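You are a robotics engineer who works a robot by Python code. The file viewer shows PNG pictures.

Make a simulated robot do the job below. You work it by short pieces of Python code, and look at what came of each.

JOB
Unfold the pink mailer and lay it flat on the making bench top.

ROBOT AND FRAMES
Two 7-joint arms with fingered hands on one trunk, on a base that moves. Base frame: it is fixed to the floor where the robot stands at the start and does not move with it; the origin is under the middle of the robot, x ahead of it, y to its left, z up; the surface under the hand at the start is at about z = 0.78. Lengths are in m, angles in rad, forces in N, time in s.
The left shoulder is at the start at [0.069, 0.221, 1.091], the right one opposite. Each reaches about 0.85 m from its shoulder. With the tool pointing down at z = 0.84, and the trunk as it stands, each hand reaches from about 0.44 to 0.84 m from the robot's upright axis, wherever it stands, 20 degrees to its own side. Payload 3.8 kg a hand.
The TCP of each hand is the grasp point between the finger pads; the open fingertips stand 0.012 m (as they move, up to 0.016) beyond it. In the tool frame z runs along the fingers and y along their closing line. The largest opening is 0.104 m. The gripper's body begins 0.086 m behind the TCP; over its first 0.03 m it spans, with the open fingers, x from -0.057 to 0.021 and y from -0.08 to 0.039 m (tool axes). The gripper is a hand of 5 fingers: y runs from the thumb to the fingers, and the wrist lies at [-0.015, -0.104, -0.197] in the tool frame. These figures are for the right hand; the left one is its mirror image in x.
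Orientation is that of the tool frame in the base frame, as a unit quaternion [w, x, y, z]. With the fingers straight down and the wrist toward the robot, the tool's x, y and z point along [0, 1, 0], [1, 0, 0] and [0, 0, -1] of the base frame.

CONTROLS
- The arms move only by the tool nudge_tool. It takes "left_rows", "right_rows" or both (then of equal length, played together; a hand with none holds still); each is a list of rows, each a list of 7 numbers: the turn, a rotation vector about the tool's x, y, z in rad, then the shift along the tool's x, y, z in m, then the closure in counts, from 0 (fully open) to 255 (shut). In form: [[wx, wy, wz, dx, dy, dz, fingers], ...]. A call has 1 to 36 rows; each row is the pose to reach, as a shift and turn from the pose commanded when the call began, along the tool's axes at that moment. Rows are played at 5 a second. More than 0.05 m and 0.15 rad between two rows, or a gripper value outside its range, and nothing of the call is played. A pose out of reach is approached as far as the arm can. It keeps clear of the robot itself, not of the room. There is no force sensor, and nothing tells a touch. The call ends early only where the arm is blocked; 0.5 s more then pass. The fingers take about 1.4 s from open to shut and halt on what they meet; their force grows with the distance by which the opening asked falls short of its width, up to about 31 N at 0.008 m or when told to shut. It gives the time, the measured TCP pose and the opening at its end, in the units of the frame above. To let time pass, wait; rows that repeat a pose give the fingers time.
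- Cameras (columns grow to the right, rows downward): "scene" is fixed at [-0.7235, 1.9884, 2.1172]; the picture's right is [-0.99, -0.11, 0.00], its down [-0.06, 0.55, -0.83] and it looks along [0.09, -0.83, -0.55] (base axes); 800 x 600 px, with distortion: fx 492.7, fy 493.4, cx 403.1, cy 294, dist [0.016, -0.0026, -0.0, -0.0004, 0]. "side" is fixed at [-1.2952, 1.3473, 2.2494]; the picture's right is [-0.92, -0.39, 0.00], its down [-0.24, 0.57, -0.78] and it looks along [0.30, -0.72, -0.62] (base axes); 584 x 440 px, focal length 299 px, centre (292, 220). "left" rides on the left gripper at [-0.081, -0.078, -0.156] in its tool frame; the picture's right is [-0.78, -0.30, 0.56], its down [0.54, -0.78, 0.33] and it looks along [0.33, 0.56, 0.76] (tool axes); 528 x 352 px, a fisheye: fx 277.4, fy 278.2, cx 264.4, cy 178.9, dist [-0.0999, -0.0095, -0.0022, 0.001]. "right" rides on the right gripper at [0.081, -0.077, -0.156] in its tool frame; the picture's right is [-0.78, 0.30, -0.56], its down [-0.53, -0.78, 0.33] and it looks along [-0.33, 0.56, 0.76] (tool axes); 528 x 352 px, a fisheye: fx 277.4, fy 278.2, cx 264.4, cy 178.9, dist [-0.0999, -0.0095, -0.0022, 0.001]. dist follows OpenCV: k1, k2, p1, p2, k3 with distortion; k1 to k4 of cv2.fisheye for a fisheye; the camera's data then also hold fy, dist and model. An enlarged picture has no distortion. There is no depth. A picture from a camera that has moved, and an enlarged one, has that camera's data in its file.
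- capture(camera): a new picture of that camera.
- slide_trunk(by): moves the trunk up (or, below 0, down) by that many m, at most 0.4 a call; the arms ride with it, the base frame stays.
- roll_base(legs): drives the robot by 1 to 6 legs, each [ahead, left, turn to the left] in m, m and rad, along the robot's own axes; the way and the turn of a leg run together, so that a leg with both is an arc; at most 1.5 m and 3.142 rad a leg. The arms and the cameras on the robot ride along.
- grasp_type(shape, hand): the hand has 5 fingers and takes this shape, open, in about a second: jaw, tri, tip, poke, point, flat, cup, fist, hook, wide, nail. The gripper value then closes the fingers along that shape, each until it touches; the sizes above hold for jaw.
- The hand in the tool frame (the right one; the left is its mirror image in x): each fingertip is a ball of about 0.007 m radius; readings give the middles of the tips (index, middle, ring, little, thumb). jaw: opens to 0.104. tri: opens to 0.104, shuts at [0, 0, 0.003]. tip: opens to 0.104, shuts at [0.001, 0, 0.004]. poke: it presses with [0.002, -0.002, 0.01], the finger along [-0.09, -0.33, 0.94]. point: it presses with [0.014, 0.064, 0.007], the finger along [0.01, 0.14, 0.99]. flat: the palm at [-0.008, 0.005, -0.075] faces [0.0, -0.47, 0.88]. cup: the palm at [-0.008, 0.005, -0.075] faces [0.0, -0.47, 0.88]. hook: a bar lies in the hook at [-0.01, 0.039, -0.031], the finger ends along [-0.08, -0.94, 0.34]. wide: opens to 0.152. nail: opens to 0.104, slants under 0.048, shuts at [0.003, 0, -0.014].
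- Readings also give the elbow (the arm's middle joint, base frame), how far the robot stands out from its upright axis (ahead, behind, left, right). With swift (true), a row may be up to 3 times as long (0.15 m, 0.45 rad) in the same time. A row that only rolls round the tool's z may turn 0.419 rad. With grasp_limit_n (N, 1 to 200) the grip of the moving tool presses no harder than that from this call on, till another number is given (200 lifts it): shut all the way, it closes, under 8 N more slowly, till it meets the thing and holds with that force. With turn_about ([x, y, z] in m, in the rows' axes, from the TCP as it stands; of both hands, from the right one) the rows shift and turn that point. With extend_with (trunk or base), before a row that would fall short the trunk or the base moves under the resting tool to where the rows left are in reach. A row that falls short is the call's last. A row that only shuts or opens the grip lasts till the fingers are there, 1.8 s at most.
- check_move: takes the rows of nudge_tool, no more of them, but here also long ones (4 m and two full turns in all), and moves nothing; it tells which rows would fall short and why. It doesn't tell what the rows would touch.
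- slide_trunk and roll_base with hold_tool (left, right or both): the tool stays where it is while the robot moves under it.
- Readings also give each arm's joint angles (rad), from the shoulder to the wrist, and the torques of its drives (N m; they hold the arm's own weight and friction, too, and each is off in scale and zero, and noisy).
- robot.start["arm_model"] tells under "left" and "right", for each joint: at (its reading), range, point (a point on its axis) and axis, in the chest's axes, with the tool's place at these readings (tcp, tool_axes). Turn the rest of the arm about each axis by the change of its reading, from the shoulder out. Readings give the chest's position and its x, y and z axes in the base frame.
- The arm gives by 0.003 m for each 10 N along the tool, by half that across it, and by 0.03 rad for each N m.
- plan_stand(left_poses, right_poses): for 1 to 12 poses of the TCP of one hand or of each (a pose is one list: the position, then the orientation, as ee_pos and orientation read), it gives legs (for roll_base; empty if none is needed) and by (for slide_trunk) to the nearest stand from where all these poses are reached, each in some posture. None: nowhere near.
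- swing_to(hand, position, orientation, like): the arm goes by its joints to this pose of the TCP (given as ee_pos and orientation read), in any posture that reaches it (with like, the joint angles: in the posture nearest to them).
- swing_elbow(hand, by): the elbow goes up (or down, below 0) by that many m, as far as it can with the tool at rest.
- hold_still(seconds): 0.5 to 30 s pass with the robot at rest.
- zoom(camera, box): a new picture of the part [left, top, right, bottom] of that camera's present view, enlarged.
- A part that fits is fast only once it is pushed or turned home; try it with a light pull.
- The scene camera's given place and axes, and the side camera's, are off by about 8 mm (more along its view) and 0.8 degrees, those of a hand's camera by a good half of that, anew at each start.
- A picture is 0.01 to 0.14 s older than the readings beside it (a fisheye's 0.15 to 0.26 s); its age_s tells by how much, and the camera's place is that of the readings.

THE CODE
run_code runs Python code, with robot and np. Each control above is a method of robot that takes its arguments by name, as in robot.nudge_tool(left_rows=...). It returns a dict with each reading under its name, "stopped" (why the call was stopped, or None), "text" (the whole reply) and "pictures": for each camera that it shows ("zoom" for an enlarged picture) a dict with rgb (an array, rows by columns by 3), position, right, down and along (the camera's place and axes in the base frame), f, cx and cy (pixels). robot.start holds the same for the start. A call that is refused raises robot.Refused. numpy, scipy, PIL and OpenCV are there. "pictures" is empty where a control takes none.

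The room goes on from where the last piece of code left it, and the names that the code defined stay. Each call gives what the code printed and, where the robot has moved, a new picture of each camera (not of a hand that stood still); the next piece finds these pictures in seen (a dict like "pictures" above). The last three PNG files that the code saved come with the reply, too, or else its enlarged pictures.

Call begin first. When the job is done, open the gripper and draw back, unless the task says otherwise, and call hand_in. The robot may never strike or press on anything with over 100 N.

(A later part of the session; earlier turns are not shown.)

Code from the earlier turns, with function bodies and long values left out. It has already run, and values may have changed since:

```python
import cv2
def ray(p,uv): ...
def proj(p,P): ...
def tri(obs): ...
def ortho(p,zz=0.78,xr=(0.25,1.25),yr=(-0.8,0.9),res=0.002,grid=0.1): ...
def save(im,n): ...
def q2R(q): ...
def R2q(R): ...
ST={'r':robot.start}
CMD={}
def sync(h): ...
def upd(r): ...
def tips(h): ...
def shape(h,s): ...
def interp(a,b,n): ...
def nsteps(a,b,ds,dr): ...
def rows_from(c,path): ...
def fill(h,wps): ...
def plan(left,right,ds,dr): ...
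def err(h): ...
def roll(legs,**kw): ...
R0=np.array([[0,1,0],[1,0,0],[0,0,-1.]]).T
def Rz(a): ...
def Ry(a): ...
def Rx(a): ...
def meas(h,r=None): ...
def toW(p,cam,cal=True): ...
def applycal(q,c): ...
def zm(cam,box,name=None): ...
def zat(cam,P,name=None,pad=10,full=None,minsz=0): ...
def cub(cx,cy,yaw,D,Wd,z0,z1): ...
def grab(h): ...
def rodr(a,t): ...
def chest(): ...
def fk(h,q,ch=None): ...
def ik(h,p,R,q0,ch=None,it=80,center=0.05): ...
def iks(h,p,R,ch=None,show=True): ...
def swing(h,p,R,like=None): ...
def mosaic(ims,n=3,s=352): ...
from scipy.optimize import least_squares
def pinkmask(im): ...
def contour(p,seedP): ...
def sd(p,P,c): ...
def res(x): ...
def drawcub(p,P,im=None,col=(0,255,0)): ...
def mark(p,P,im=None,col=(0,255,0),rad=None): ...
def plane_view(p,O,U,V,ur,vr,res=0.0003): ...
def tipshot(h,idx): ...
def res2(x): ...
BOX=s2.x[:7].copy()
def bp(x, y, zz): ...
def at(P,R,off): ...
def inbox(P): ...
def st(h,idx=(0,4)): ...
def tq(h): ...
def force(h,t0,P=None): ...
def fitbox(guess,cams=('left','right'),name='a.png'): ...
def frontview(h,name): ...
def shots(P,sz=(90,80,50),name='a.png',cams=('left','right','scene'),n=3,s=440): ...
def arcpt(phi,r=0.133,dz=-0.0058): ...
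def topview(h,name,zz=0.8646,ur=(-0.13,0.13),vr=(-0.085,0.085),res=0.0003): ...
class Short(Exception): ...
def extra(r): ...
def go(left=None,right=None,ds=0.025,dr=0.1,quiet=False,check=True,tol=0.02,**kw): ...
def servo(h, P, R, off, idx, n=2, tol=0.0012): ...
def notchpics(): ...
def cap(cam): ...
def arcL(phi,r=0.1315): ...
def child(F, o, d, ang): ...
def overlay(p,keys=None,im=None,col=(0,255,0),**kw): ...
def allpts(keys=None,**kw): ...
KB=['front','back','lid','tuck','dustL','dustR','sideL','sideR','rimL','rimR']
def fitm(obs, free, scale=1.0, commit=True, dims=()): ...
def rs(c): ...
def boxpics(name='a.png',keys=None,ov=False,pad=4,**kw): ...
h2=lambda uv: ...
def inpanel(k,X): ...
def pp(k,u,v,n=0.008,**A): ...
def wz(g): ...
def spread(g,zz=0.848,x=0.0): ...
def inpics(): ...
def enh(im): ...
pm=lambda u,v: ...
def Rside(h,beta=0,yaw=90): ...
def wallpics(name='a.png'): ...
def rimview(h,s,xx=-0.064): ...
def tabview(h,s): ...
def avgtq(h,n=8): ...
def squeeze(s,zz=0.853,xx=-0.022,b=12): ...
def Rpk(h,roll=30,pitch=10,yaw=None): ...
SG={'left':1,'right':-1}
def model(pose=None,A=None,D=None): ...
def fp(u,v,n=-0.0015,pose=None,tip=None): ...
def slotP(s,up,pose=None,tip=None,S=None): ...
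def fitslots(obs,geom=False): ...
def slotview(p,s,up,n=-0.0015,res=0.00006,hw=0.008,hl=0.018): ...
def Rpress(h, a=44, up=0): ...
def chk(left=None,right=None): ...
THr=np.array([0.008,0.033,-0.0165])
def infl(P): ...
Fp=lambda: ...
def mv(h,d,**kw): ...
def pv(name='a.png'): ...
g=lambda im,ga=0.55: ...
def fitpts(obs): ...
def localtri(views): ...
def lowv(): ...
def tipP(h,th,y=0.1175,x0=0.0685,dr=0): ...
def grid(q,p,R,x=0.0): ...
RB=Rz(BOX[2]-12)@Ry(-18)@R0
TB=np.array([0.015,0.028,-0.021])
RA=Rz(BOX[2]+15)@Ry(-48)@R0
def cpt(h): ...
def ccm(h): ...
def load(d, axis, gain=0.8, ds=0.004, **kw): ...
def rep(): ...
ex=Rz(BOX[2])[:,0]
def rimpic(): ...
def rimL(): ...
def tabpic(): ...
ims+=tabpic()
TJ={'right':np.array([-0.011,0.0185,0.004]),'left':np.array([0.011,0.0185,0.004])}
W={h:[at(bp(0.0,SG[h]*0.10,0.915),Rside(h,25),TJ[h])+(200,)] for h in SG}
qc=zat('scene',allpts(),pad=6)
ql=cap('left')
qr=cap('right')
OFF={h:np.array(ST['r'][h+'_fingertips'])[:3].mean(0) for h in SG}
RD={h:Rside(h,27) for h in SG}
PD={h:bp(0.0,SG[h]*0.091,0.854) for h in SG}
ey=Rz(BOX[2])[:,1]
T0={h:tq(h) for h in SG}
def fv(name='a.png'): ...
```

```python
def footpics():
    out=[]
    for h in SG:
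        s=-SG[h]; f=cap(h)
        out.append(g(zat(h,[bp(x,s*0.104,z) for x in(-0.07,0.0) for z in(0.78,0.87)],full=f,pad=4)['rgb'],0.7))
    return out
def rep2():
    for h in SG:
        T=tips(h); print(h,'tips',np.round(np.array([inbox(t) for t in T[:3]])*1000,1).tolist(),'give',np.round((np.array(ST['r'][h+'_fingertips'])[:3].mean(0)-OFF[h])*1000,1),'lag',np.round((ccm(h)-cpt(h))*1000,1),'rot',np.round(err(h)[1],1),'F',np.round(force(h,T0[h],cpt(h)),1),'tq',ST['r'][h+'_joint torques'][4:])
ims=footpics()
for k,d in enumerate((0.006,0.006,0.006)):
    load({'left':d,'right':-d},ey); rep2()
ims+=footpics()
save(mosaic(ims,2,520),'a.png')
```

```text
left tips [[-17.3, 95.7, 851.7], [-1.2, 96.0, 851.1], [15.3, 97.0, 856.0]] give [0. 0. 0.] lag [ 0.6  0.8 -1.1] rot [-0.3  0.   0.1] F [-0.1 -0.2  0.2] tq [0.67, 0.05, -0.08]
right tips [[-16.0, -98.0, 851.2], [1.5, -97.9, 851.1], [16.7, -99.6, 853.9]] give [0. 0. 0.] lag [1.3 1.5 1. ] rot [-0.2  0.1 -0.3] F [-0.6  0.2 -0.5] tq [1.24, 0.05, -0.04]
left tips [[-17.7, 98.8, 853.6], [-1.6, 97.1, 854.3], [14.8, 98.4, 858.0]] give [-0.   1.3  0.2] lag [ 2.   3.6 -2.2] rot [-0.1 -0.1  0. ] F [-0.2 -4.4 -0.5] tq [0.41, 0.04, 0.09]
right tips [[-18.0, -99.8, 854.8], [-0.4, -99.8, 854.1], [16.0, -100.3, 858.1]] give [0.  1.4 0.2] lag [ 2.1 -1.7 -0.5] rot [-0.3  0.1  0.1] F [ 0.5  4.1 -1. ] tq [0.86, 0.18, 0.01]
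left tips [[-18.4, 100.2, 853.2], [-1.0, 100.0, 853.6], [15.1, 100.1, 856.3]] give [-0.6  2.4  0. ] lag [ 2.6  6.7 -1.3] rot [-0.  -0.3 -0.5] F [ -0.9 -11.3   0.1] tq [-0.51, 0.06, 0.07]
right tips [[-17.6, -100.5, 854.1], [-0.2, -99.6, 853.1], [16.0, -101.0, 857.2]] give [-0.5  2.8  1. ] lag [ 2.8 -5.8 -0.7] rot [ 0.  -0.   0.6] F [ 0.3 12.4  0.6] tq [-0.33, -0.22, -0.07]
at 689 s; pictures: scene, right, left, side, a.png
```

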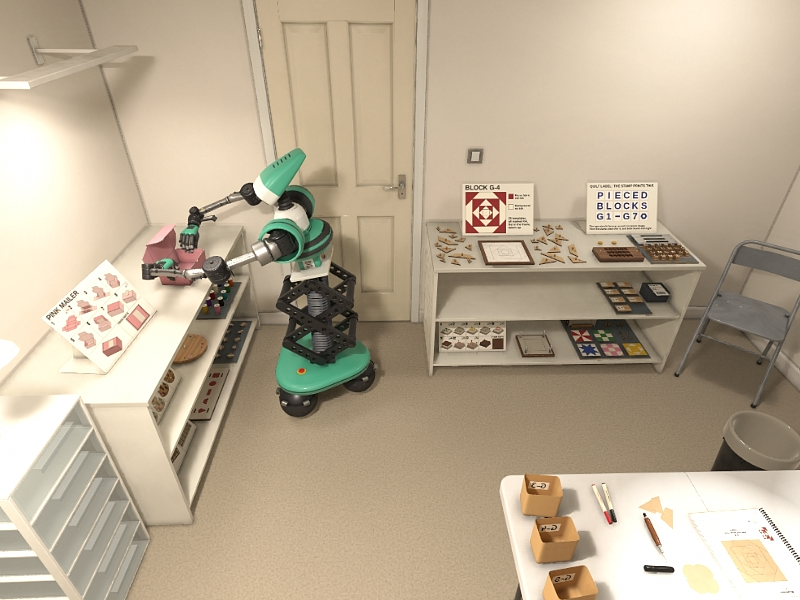

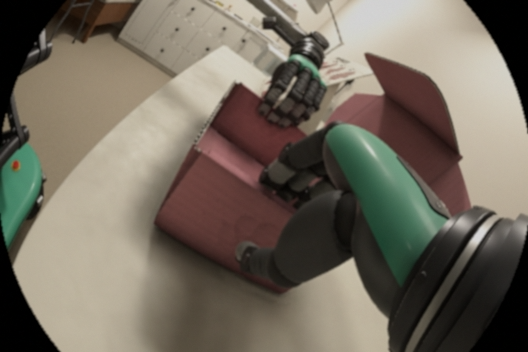

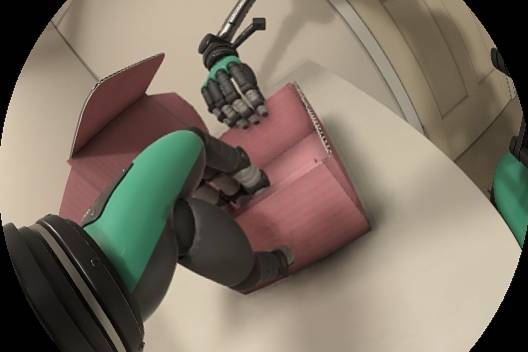

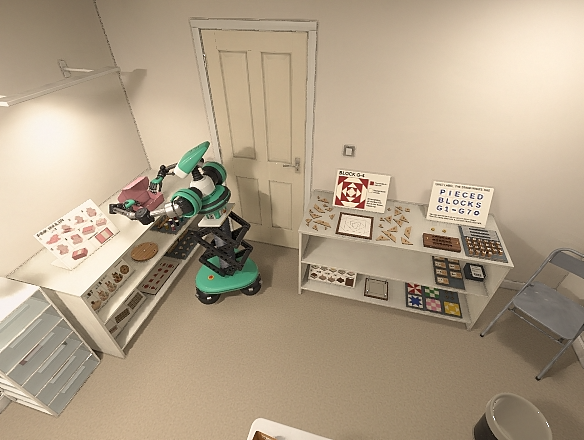

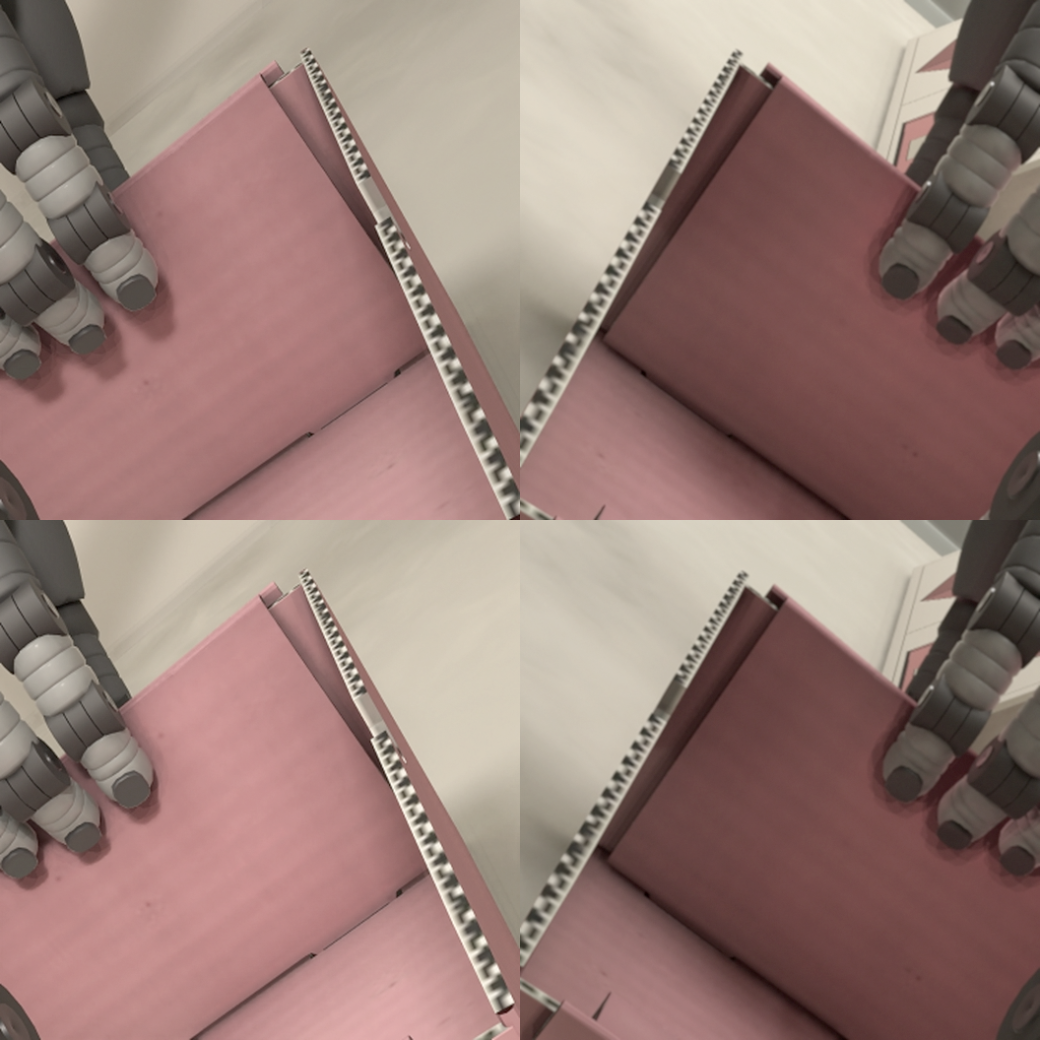

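```python
T=tips('left')
q1=zat('left',[T[0]+[0,0,0.018]],minsz=70); q2=zat('right',[T[0]+[0,0,0.018]],minsz=50)
save(g(np.hstack([q1['rgb'],q2['rgb']]),0.6),'a.png')
print(proj(q1,T[0]),proj(q2,T[0]))
```

```text
[[382.4673 381.6088]] [[200.4185 347.1194]]
at 689 s; pictures: a.png
```

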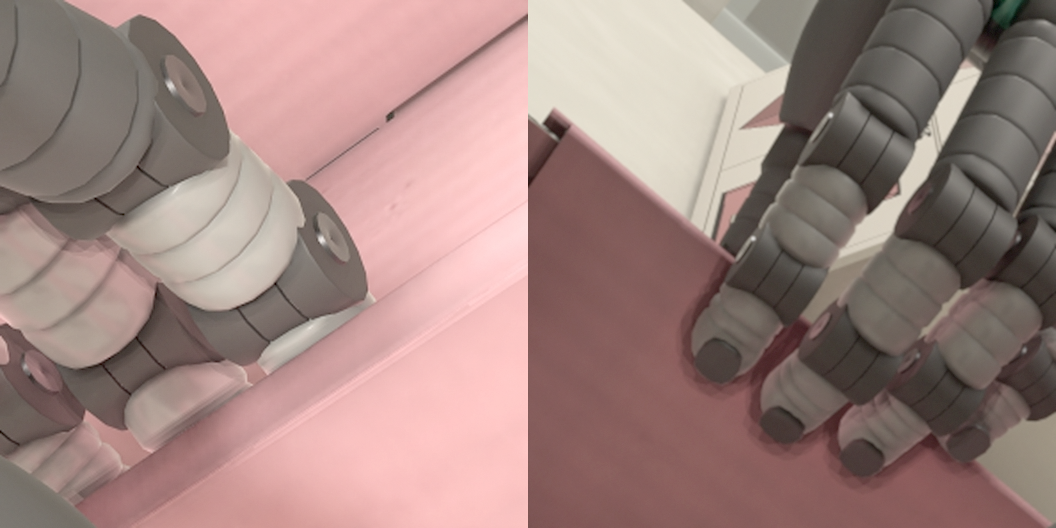

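```python
def ray(p,uv):
    d=np.array(p['along'])+np.array(p['right'])*(uv[0]-p['cx'])/p['f']+np.array(p['down'])*(uv[1]-p['cy'])/p['f']; return d/np.linalg.norm(d)
def tri2(obs):
    A=[np.eye(3)-np.outer(ray(p,uv),ray(p,uv)) for p,uv in obs]; b=[M@p['position'] for M,(p,uv) in zip(A,obs)]
    X=np.linalg.lstsq(np.vstack(A),np.concatenate(b),rcond=None)[0]; return X,[round(1000*np.linalg.norm(M@X-bb),1) for M,bb in zip(A,b)]
for a_,b_ in(((330,234),(217,253)),((182,80),(294,127))):
    X,r_=tri2([(q1,a_),(q2,b_)]); print(inbox(X),r_)
print(inbox(T[0]))
```

```text
[-0.0264  0.0999  0.8689] [np.float64(1.2), np.float64(1.2)]
[-0.029   0.1078  0.8938] [np.float64(1.1), np.float64(1.1)]
[-0.0185  0.1003  0.8524]
at 689 s; pictures: none, as the robot has not moved
```

```python
def ray(p,uv):
    # inverse of proj for any camera model
    B=np.c_[p['right'],p['down'],p['along']]; o=np.array(p['position'])
    x=np.array([(uv[0]-p['cx'])/p['f'],(uv[1]-p['cy'])/p['f']])
    s=least_squares(lambda x:proj(p,o+B@np.r_[x,1.0])[0]-np.array(uv,float),x)
    d=B@np.r_[s.x,1.0]; return d/np.linalg.norm(d)
f=cap('left'); P_=bp(-0.067,-0.11,0.86); d=ray(f,proj(f,P_)[0]); v=P_-f['position']; print(d-v/np.linalg.norm(v))
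sh=np.array([-0.02,-0.03,0]); W={}
for h in SG:
    Q=Rside(h,41)@RD[h].T; c=bp(0,SG[h]*0.1,0.863)
    W[h]=[(c+Q@(CMD[h][0]-c)+sh,Q@CMD[h][1])]
    RD[h]=Rside(h,41); PD[h]=c+Q@(cpt(h)-c)+sh; PD[h][2]=0.8545
go(**W,ds=0.006,dr=0.03,quiet=True,tol=0.05)
BOX[:2]+=sh[:2]
load({'left':0,'right':0},ey); rep2()
save(mosaic(footpics(),2,520),'a.png')
zm('scene',[95,215,215,305],'b.png');
```

```text
[ 0. -0. -0.]
left tips [[-16.7, 101.5, 855.1], [-2.3, 101.5, 854.0], [14.8, 103.5, 857.5]] give [-0.4 -0.3 -0.1] lag [ 1.6  4.2 -6. ] rot [-0.2 -0.7 -0.5] F [ 1.4 -9.1  4.3] tq [-0.65, -0.22, 0.17]
right tips [[-15.6, -97.8, 853.8], [0.5, -98.1, 854.1], [17.0, -100.0, 858.4]] give [-0.3  0.6  0.5] lag [ 0.8 -7.  -4.5] rot [ 0.1 -0.8  0.4] F [ 3.4 14.2  6.9] tq [-1.34, -0.24, 0.14]
at 693 s; pictures: scene, right, left, side, a.png, b.png
```

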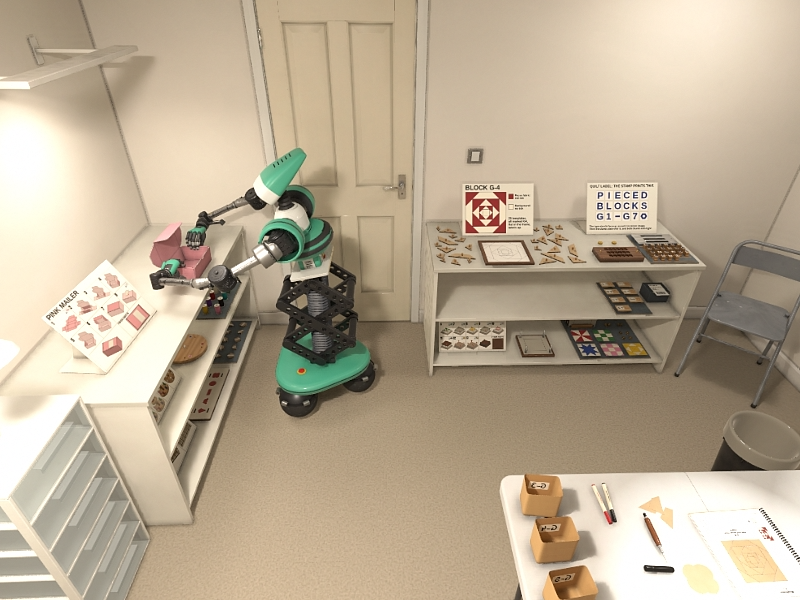

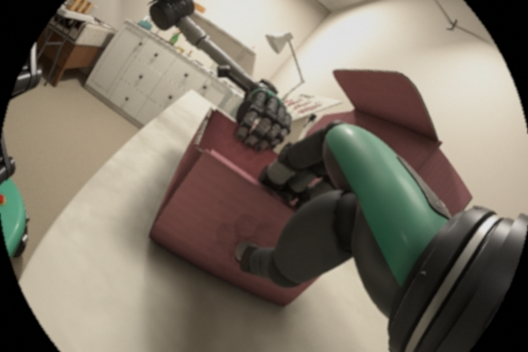

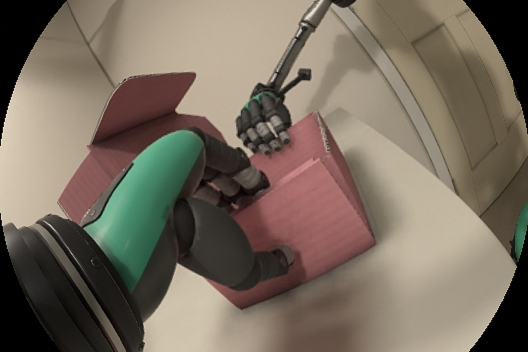

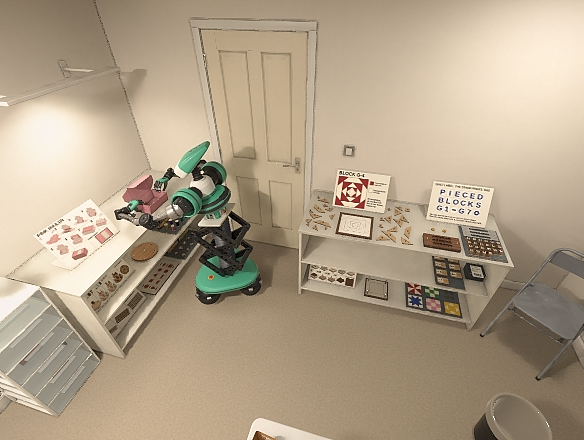

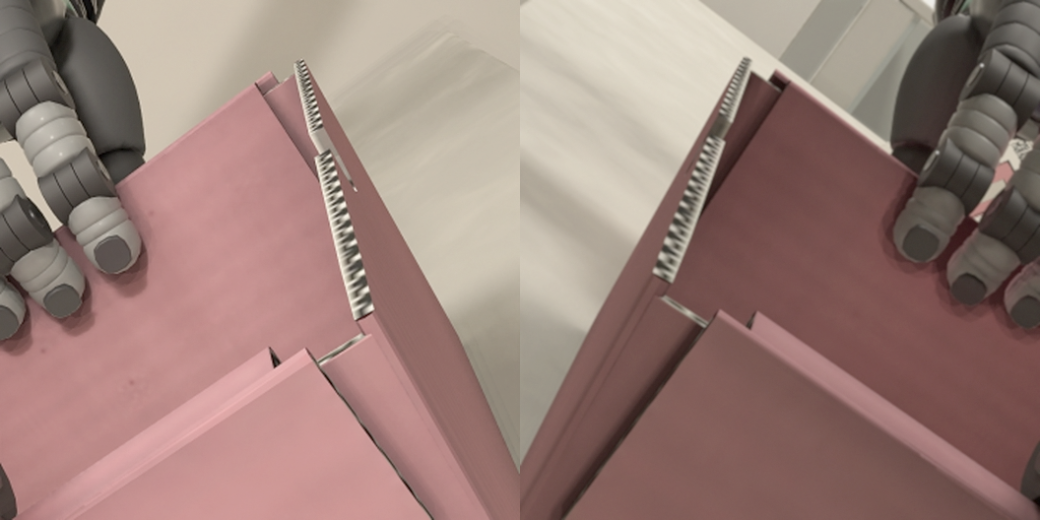

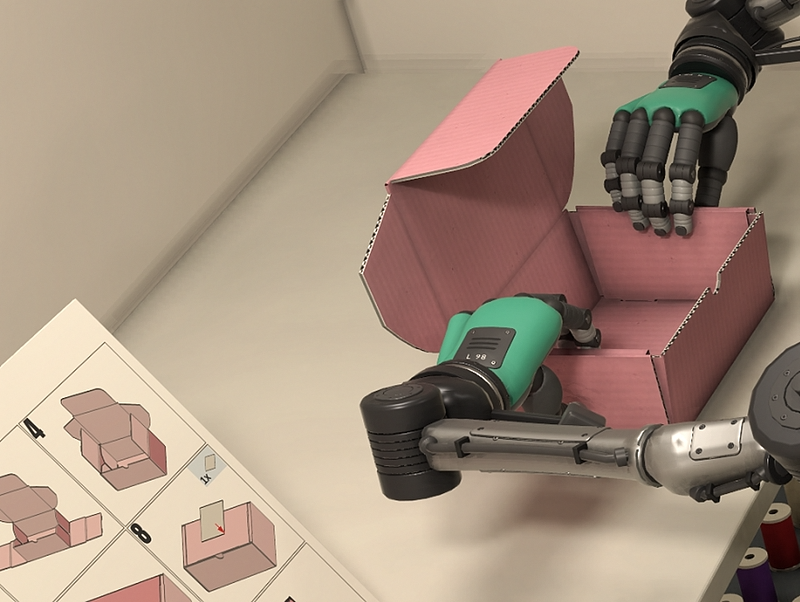

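```python
def span(): return np.round((tips('left')[:2].mean(0)-tips('right')[:2].mean(0))@ey*1000,1)
def scv(): return zat('scene',[bp(x,y,z) for x in(-0.075,0.075) for y in(-0.115,0.0) for z in(0.78,0.87)],pad=2)['rgb']
for h in SG: PD[h][2]=cpt(h)[2]+0.0005
s0=span(); ims=[]
for k in range(4):
    load({'left':0.007,'right':-0.007},ey); rep2(); print('span',span())
    if span()>s0+8: break
save(mosaic(footpics(),2,520),'a.png'); save(scv(),'b.png')
```

```text
left tips [[-20.2, 99.5, 855.7], [-3.3, 99.6, 855.3], [13.3, 103.1, 858.5]] give [-0.5  2.7  0.5] lag [ 3.4  9.8 -5.1] rot [-0.2 -0.7 -0.8] F [  0.4 -19.    3.6] tq [-1.1, -0.17, 0.29]
right tips [[-17.3, -99.0, 855.2], [0.3, -98.5, 854.4], [17.8, -99.4, 858.6]] give [-0.6  2.7  1. ] lag [  0.6 -11.8  -3.7] rot [ 0.2 -0.8  0.9] F [ 3.7 24.   5.4] tq [-1.69, -0.27, 0.17]
span 198.3
left tips [[-20.1, 101.0, 856.5], [-3.2, 101.0, 856.1], [13.2, 102.4, 859.4]] give [-0.6  3.2  0.9] lag [ 4.5 15.4 -5.2] rot [ 0.3 -0.9 -1.7] F [ -1.6 -30.6   2.6] tq [-1.51, 0.08, 0.3]
right tips [[-19.9, -100.3, 857.2], [-2.7, -100.2, 856.1], [13.5, -101.3, 859.7]] give [-0.   3.3  1.2] lag [  2.9 -16.7  -4.4] rot [-0.5 -0.7  1.3] F [ 4.6 35.3  4.7] tq [-2.35, -0.29, 0.24]
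span 201.3
left tips [[-19.9, 100.6, 856.0], [-2.3, 100.7, 854.9], [14.3, 101.4, 858.2]] give [0.4 3.  0.4] lag [ 6.  23.5 -3.9] rot [ 0.7 -0.9 -2.4] F [ -0.9 -43.7   1.3] tq [-2.03, -0.24, 0.41]
right tips [[-19.8, -100.9, 857.3], [-2.4, -101.4, 856.9], [15.1, -102.5, 860.4]] give [-0.6  3.1  0.6] lag [  4.5 -23.3  -5. ] rot [-0.1 -1.1  2.1] F [ 1.3 49.5  6.3] tq [-3.22, -1.36, 0.22]
span 201.8
NOTE stopped in row 2 (right hand): the arm was blocked; the commanded pose is now the measured one
left err [ -8.7431 -40.457    6.8412] [ 1.0328 -1.9082 -4.1597]
right err [-3.2881 38.8832  6.4122] [ 0.1386 -1.9359  4.0225]
Traceback (most recent call last):
  File "code131", line 6, in <module>
    load({'left':0.007,'right':-0.007},ey); rep2(); print('span',span())
    ~~~~^^^^^^^^^^^^^^^^^^^^^^^^^^^^^^^^^^
  File "code119", line 12, in load
    go(**W,ds=ds,dr=0.02,quiet=True,check=False,tol=0.07,**kw)
    ~~^^^^^^^^^^^^^^^^^^^^^^^^^^^^^^^^^^^^^^^^^^^^^^^^^^^^^^^^
  File "code31", line 20, in go
    raise Short('stopped: %s'%r['stopped'])
Short: stopped: stopped in row 2 (right hand): the arm was blocked; the commanded pose is now the measured one
at 696 s; pictures: scene, right, left, side
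```

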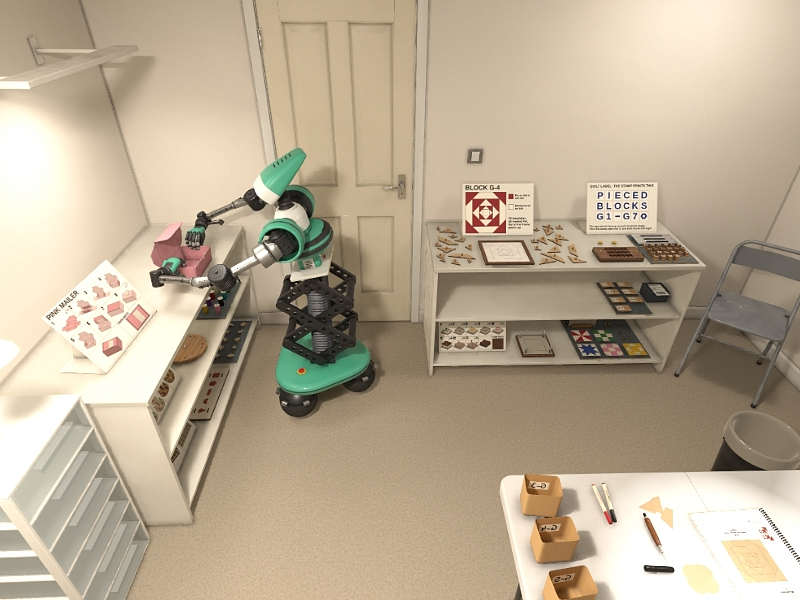

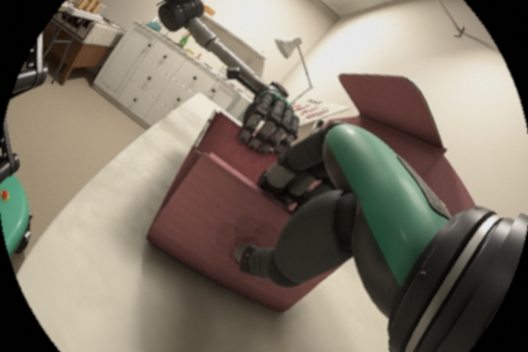

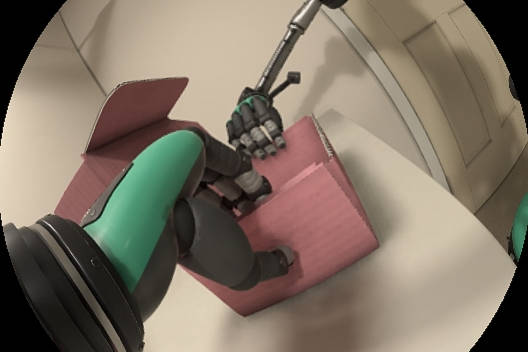

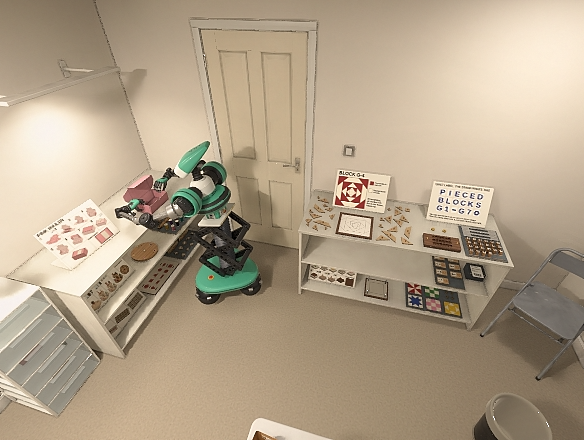

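```python
rep2(); print(span())
save(mosaic(footpics(),2,520),'a.png'); save(scv(),'b.png')
```

```text
left tips [[-22.3, 99.5, 854.2], [-5.7, 97.9, 855.7], [10.5, 99.4, 857.8]] give [-0.3 -6.9 -2.1] lag [0. 0. 0.] rot [0. 0. 0.] F [ -0.7 -19.2   3.5] tq [-1.05, -0.04, 0.22]
right tips [[-17.7, -101.8, 852.8], [-1.6, -101.4, 854.2], [14.6, -102.1, 857.0]] give [-0.2 -7.2 -2. ] lag [0. 0. 0.] rot [0. 0. 0.] F [ 1.8 21.4  4.1] tq [-1.11, -0.28, 0.05]
200.2
at 697 s; pictures: scene, side, a.png, b.png
```

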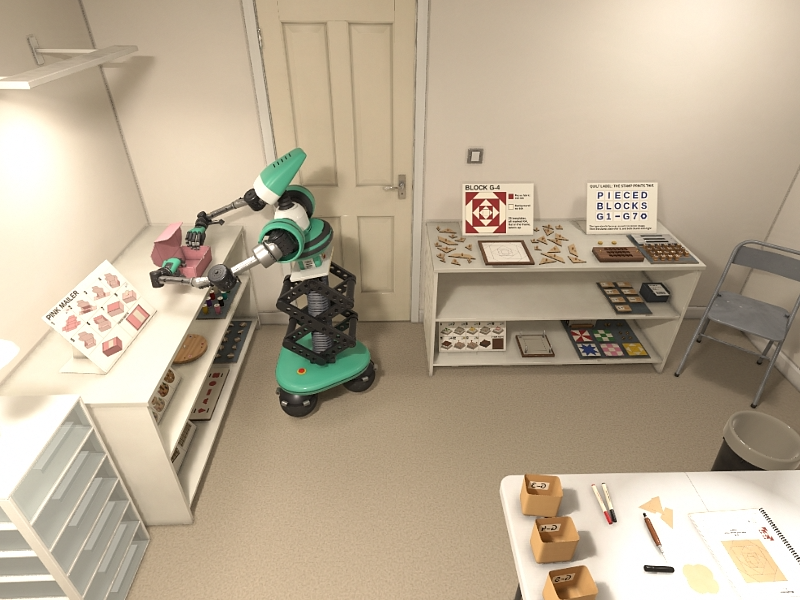

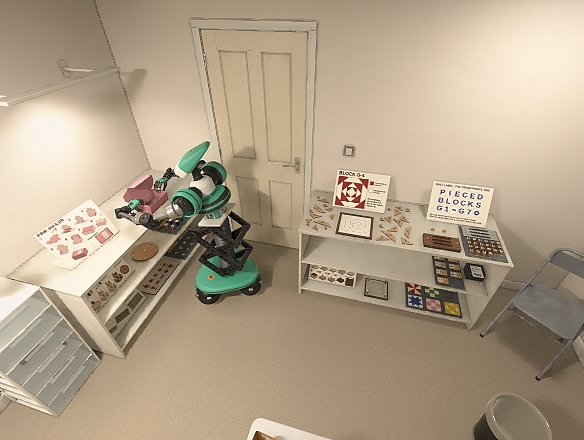

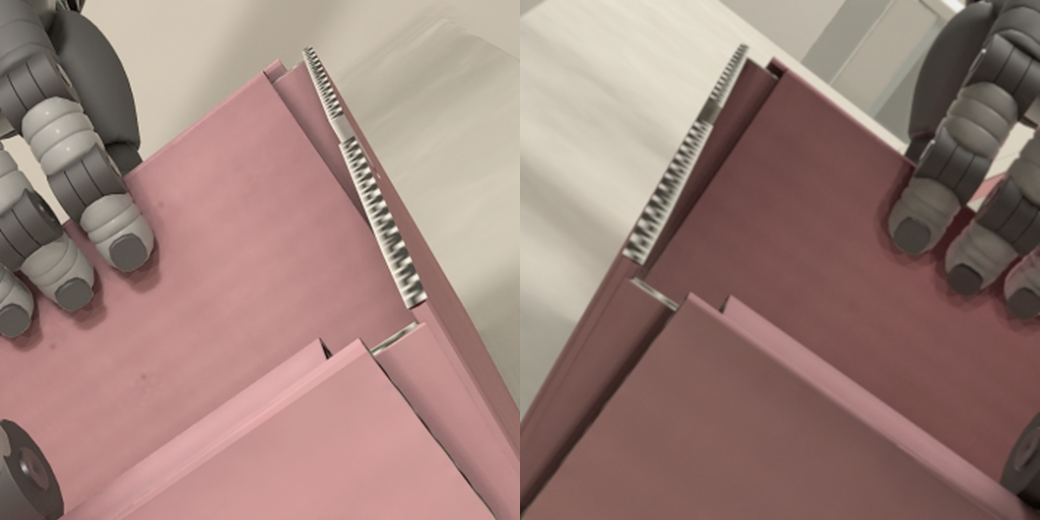

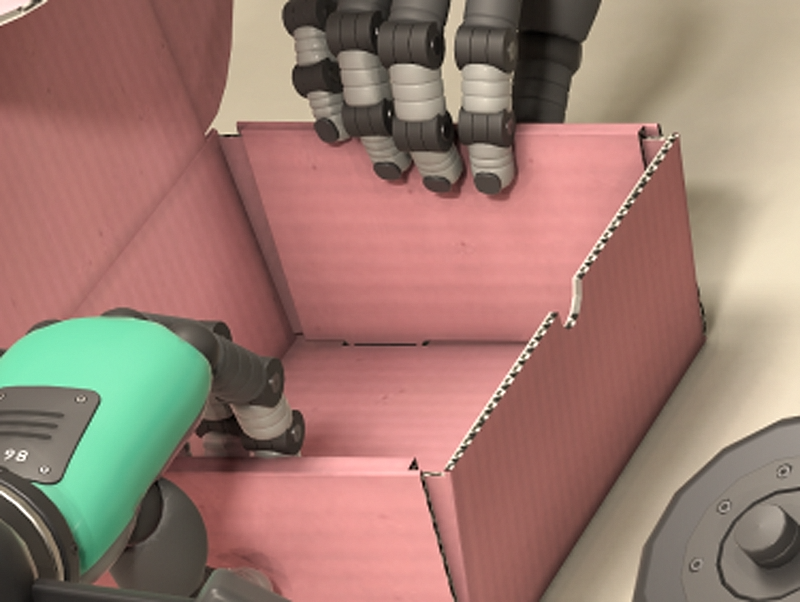

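```python
def tabz(s=-1):
    q=zat('scene',[bp(0.036,s*0.104,0.783)],pad=1,minsz=8); u=proj(q,bp(0.036,s*0.104,0.783))[0].astype(int)
    return cv2.resize(q['rgb'][u[1]-25:u[1]+25,u[0]-90:u[0]+90],None,fx=4,fy=4,interpolation=cv2.INTER_CUBIC)
ims=[tabz()]
go(**{h:[(CMD[h][0]-SG[h]*0.016*ey,CMD[h][1],182)] for h in SG},ds=0.004,quiet=True)
upd(robot.hold_still(seconds=1.0)); rep2(); ims.append(tabz())
save(np.vstack(ims),'a.png'); save(scv(),'b.png')
for h in SG: print(np.round(ST['r'][h+'_fingertips'],4))
```

```text
left tips [[-19.7, 86.8, 853.0], [-3.1, 86.9, 853.9], [13.0, 89.0, 856.7]] give [-0.2 -0.  -0.7] lag [ -3.1 -10.7   4.7] rot [-0.   0.9  1.1] F [0.7 3.2 0.3] tq [0.83, 0.01, 0.0]
right tips [[-18.2, -87.4, 853.1], [-0.7, -86.0, 852.6], [14.6, -88.5, 855.6]] give [0.1 0.3 1.1] lag [-0.4  9.2  3.4] rot [-0.1  0.6 -1. ] F [ 0.3 -0.9 -0.7] tq [1.5, 0.25, -0.02]
[[-0.0056  0.0218  0.0039]
 [ 0.011   0.0221  0.003 ]
 [ 0.027   0.0221 -0.0006]
 [ 0.043   0.0242 -0.012 ]
 [-0.0001 -0.0238  0.0032]]
[[ 0.0063  0.0217  0.0039]
 [-0.0112  0.0221  0.005 ]
 [-0.0265  0.0219  0.001 ]
 [-0.0433  0.0246 -0.0123]
 [-0.0006 -0.0236  0.0026]]
at 699 s; pictures: scene, right, left, side, a.png, b.png
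```

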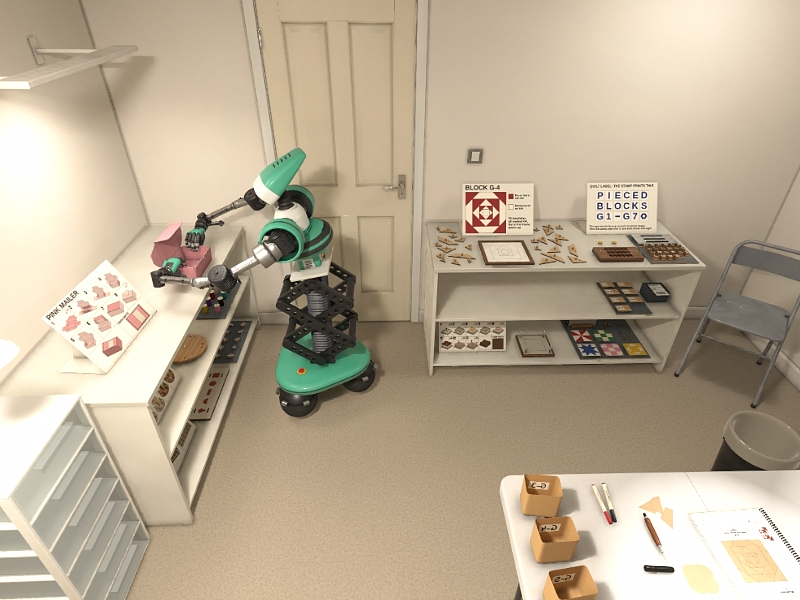

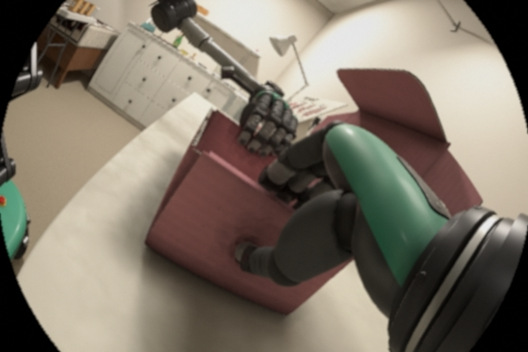

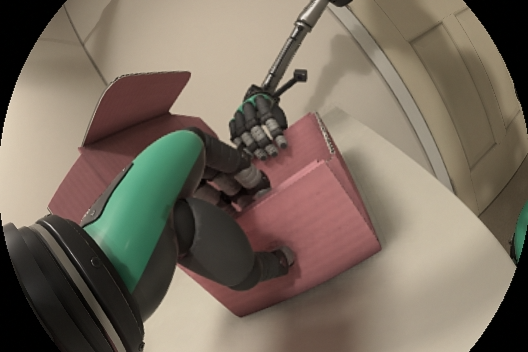

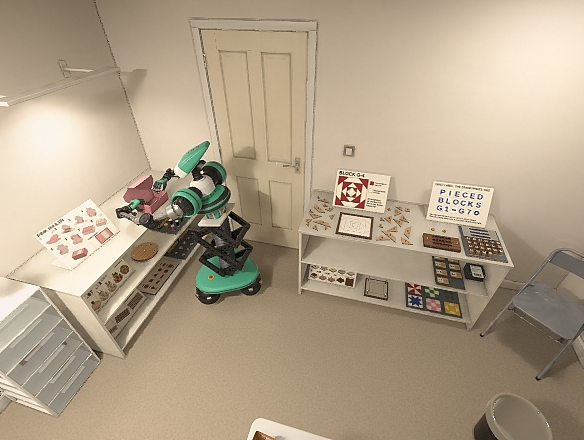

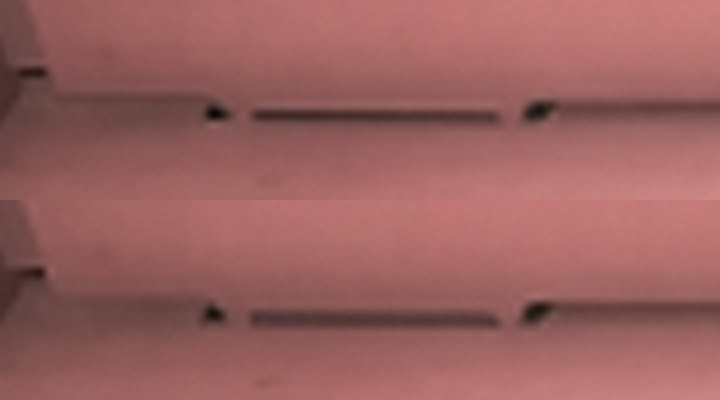

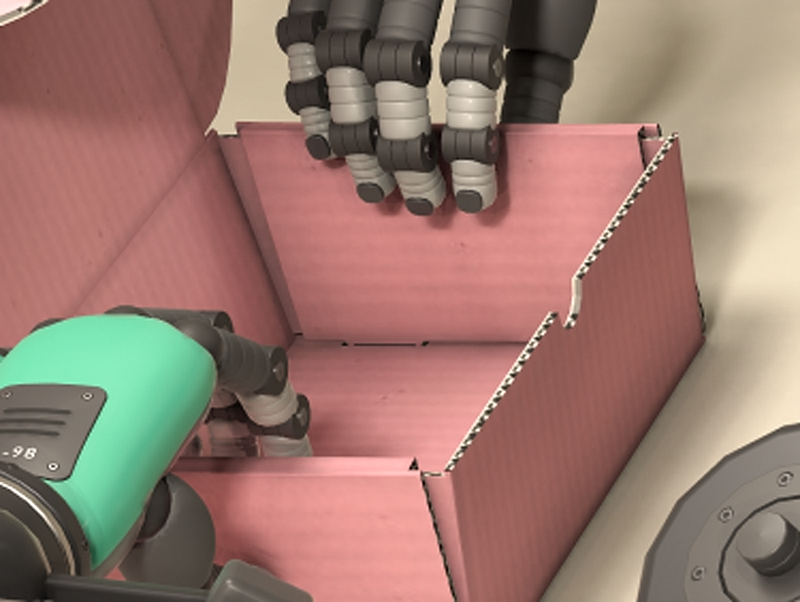

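```python
for h in SG: sync(h)
OFF={h:np.array(ST['r'][h+'_fingertips'])[:2].mean(0) for h in SG}
RD={h:Rside(h,41) for h in SG}; PD={h:bp(-0.008,SG[h]*0.091,0.8625) for h in SG}
go(**{h:[at(PD[h],RD[h],OFF[h])] for h in SG},ds=0.004,quiet=True)
load({'left':0,'right':0},ey); T0={h:tq(h) for h in SG}
def rep2():
    for h in SG:
        T=tips(h); print(h,'tips',np.round(np.array([inbox(t) for t in T[:3]])*1000,1).tolist(),'give',np.round((np.array(ST['r'][h+'_fingertips'])[:2].mean(0)-OFF[h])*1000,1),'lag',np.round((ccm(h)-cpt(h))*1000,1),'F',np.round(force(h,T0[h],cpt(h)),1))
rep2(); ims=[tabz()]
for d in (0.010,0.007,0.007):
    load({'left':d,'right':-d},ey); rep2(); ims.append(tabz())
save(np.vstack(ims),'a.png'); save(scv(),'b.png'); save(mosaic(footpics(),2,520),'c.png')
```

```text
left tips [[-16.9, 91.0, 861.3], [-0.3, 91.5, 862.2], [15.7, 93.9, 865.0]] give [0. 0. 0.] lag [ 0.2 -0.3 -0.3] F [0. 0. 0.]
right tips [[-16.8, -90.8, 862.3], [0.7, -89.8, 861.7], [16.0, -92.6, 864.5]] give [0. 0. 0.] lag [ 0.2 -0.7  1.3] F [0. 0. 0.]
left tips [[-15.8, 101.7, 862.6], [1.0, 100.5, 863.1], [16.6, 103.1, 866.2]] give [0.5 0.3 0.4] lag [-0.3 -0.5 -0.5] F [-0.2 -2.2  0.5]
right tips [[-16.1, -99.9, 863.8], [1.1, -99.3, 863.8], [16.7, -101.3, 866.5]] give [ 0.1  0.7 -0.3] lag [-0.4 -1.   0.6] F [0.3 1.7 0.3]
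left tips [[-17.1, 100.6, 864.3], [0.5, 100.7, 864.7], [16.2, 102.7, 868.1]] give [0.1 2.8 1.4] lag [ 0.2  4.3 -1.7] F [-0.  -9.   1.3]
right tips [[-15.7, -101.7, 866.0], [0.0, -101.9, 865.1], [17.7, -104.1, 869.3]] give [0.3 2.9 0.3] lag [-0.8 -3.8 -0.7] F [0.5 9.7 2.9]
left tips [[-17.1, 107.5, 865.6], [-0.6, 107.4, 865.8], [17.5, 110.1, 869.3]] give [-0.3  0.9  0.1] lag [ 1.7  6.7 -4.1] F [ -0.6 -15.6   3. ]
right tips [[-15.7, -108.6, 868.9], [1.5, -106.2, 870.0], [18.1, -115.0, 870.0]] give [-0.5  4.1  0.7] lag [-0.7 -4.1 -6.2] F [ 1.4 12.7 11.2]
at 706 s; pictures: scene, right, left, side, a.png, b.png, c.png
```

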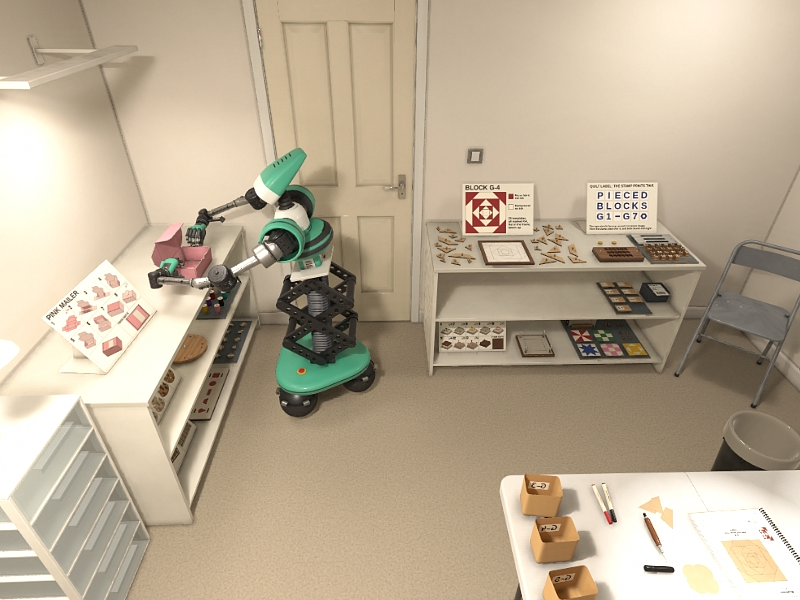

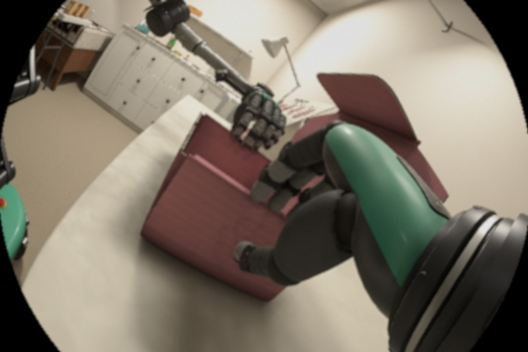

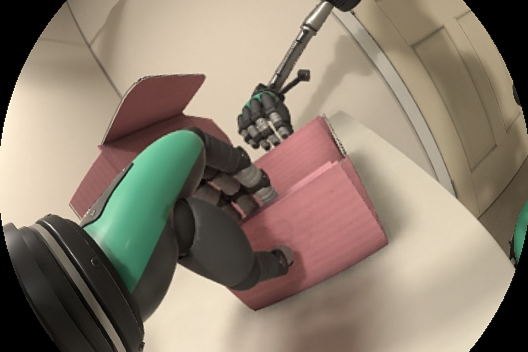

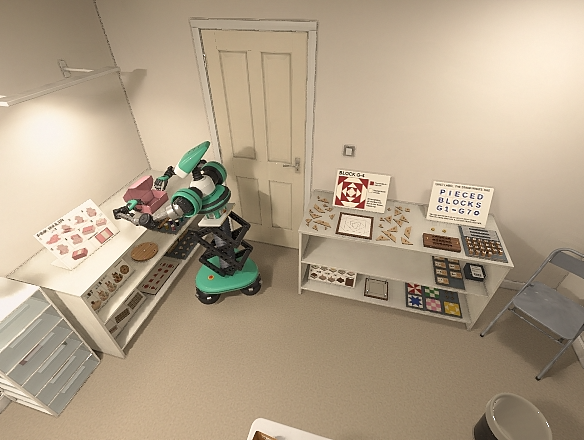

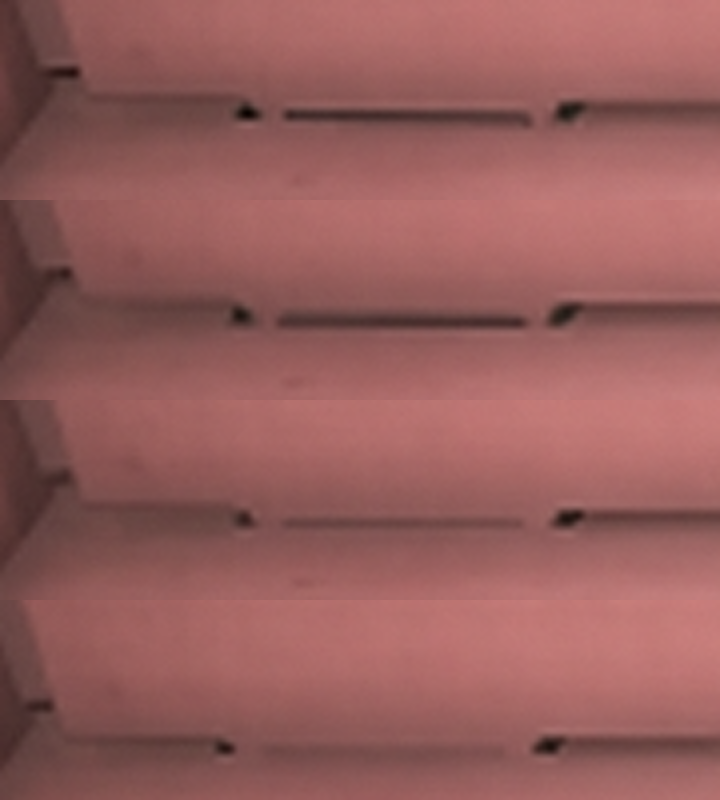

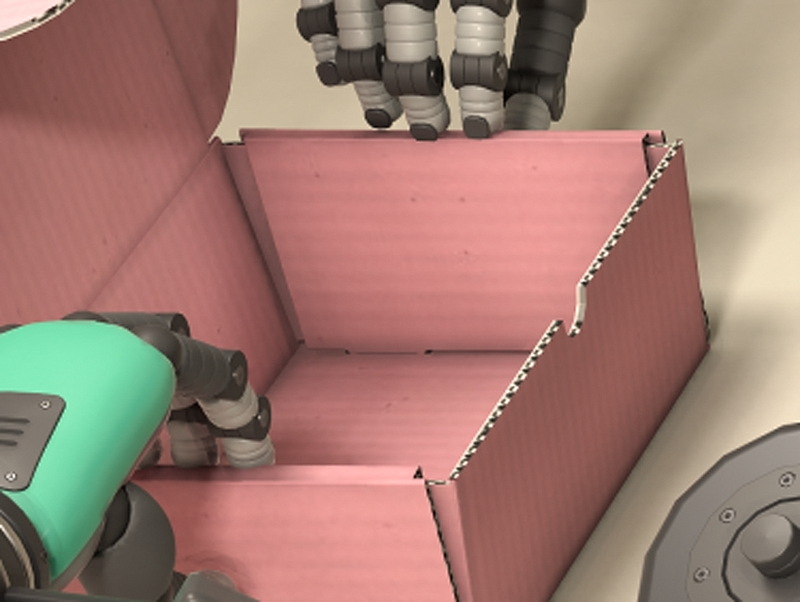

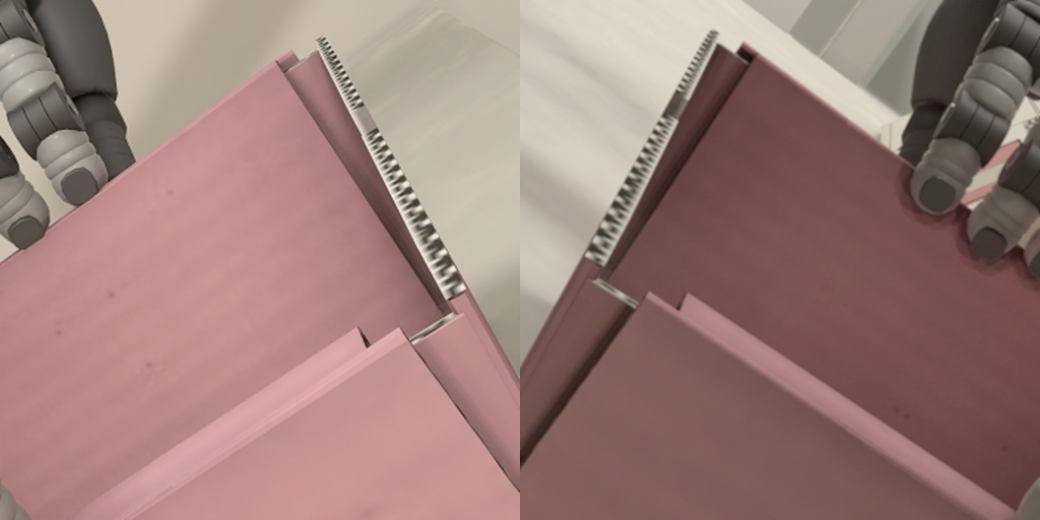

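```python
go(**{h:[(CMD[h][0]-SG[h]*0.012*ey+[0,0,0.006],CMD[h][1])] for h in SG},ds=0.003,quiet=True,check=False)
BOX[1]+=0.004
RD={h:Rside(h,45) for h in SG}; PD={h:bp(-0.008,SG[h]*0.088,0.855) for h in SG}
go(**{h:[at(PD[h]+[0,0,0.01],RD[h],OFF[h]),at(PD[h],RD[h],OFF[h])] for h in SG},ds=0.005,quiet=True)
load({'left':0,'right':0},ey); T0={h:tq(h) for h in SG}
def tipz():
    q=zat('left',tips('right')[:2],pad=12,minsz=50)['rgb']; return g(cv2.resize(q,(300,300))[50:250],0.7)
rep2(); ims=[np.hstack([tabz(),tipz()])]
for d in (0.014,0.008,0.008,0.007):
    for h in SG: CMD[h][0]=CMD[h][0]  # keep
    W={}
    load({'left':d,'right':-d},ey,gain=1.0); rep2(); print('span',span()); ims.append(np.hstack([tabz(),tipz()]))
    if span()>210 or max(cpt(h)[2] for h in SG)>0.8615: break
save(np.vstack(ims),'a.png'); save(scv(),'b.png')
```

```text
left tips [[-16.2, 89.8, 855.2], [0.5, 89.4, 853.6], [17.5, 91.3, 858.4]] give [-0.4 -0.3  0.5] lag [-1.3 -1.7 -1.7] F [0. 0. 0.]
right tips [[-16.3, -88.3, 855.3], [1.0, -88.0, 855.4], [17.5, -91.8, 858.2]] give [-0.2 -0.1 -0.1] lag [-0.1  0.1 -1.1] F [0. 0. 0.]
left tips [[-16.8, 96.4, 857.0], [-0.8, 98.5, 855.1], [16.8, 98.8, 858.9]] give [0.1 1.3 0.9] lag [ 0.1  3.  -2. ] F [-0.8 -8.3 -0.4]
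right tips [[-16.2, -97.9, 855.3], [1.3, -99.6, 854.2], [17.1, -99.9, 858.6]] give [-0.1  1.1  0.2] lag [-0.6 -2.3  1. ] F [0.9 9.3 0.3]
span 196.2
left tips [[-17.9, 99.3, 856.9], [-0.4, 100.7, 856.0], [16.3, 101.0, 860.0]] give [-0.1  1.5  0.3] lag [ 1.3  8.7 -2.8] F [ -1.6 -21.4   0.7]
right tips [[-17.1, -101.0, 856.6], [-0.5, -101.7, 855.8], [15.5, -102.1, 859.5]] give [-0.1  1.6 -0.3] lag [ 0.4 -7.7  1. ] F [ 1.  23.  -0.1]
span 201.4
left tips [[-19.2, 100.2, 855.5], [-1.5, 101.8, 856.9], [15.3, 102.3, 859.4]] give [-0.4  3.   0.7] lag [ 3.1 14.3 -3.3] F [ -1.5 -36.3   3. ]
right tips [[-18.4, -99.6, 856.7], [-1.0, -100.5, 857.0], [16.3, -101.5, 859.3]] give [ 0.   2.8 -0.2] lag [  2.1 -16.2   0.2] F [-0.1 38.3  1.3]
span 201.0
left tips [[-18.2, 100.5, 856.0], [-0.6, 101.5, 856.1], [15.1, 102.9, 858.7]] give [0.1 2.4 0.8] lag [ 5.1 21.5 -3.7] F [ -3.6 -49.8   3.7]
right tips [[-17.6, -101.0, 856.1], [-0.9, -100.8, 856.1], [14.8, -101.0, 859.5]] give [-0.1  1.6 -0.1] lag [  3.1 -23.1   0. ] F [-0.5 52.4  2.8]
span 201.9
at 717 s; pictures: scene, right, left, side, a.png, b.png
```

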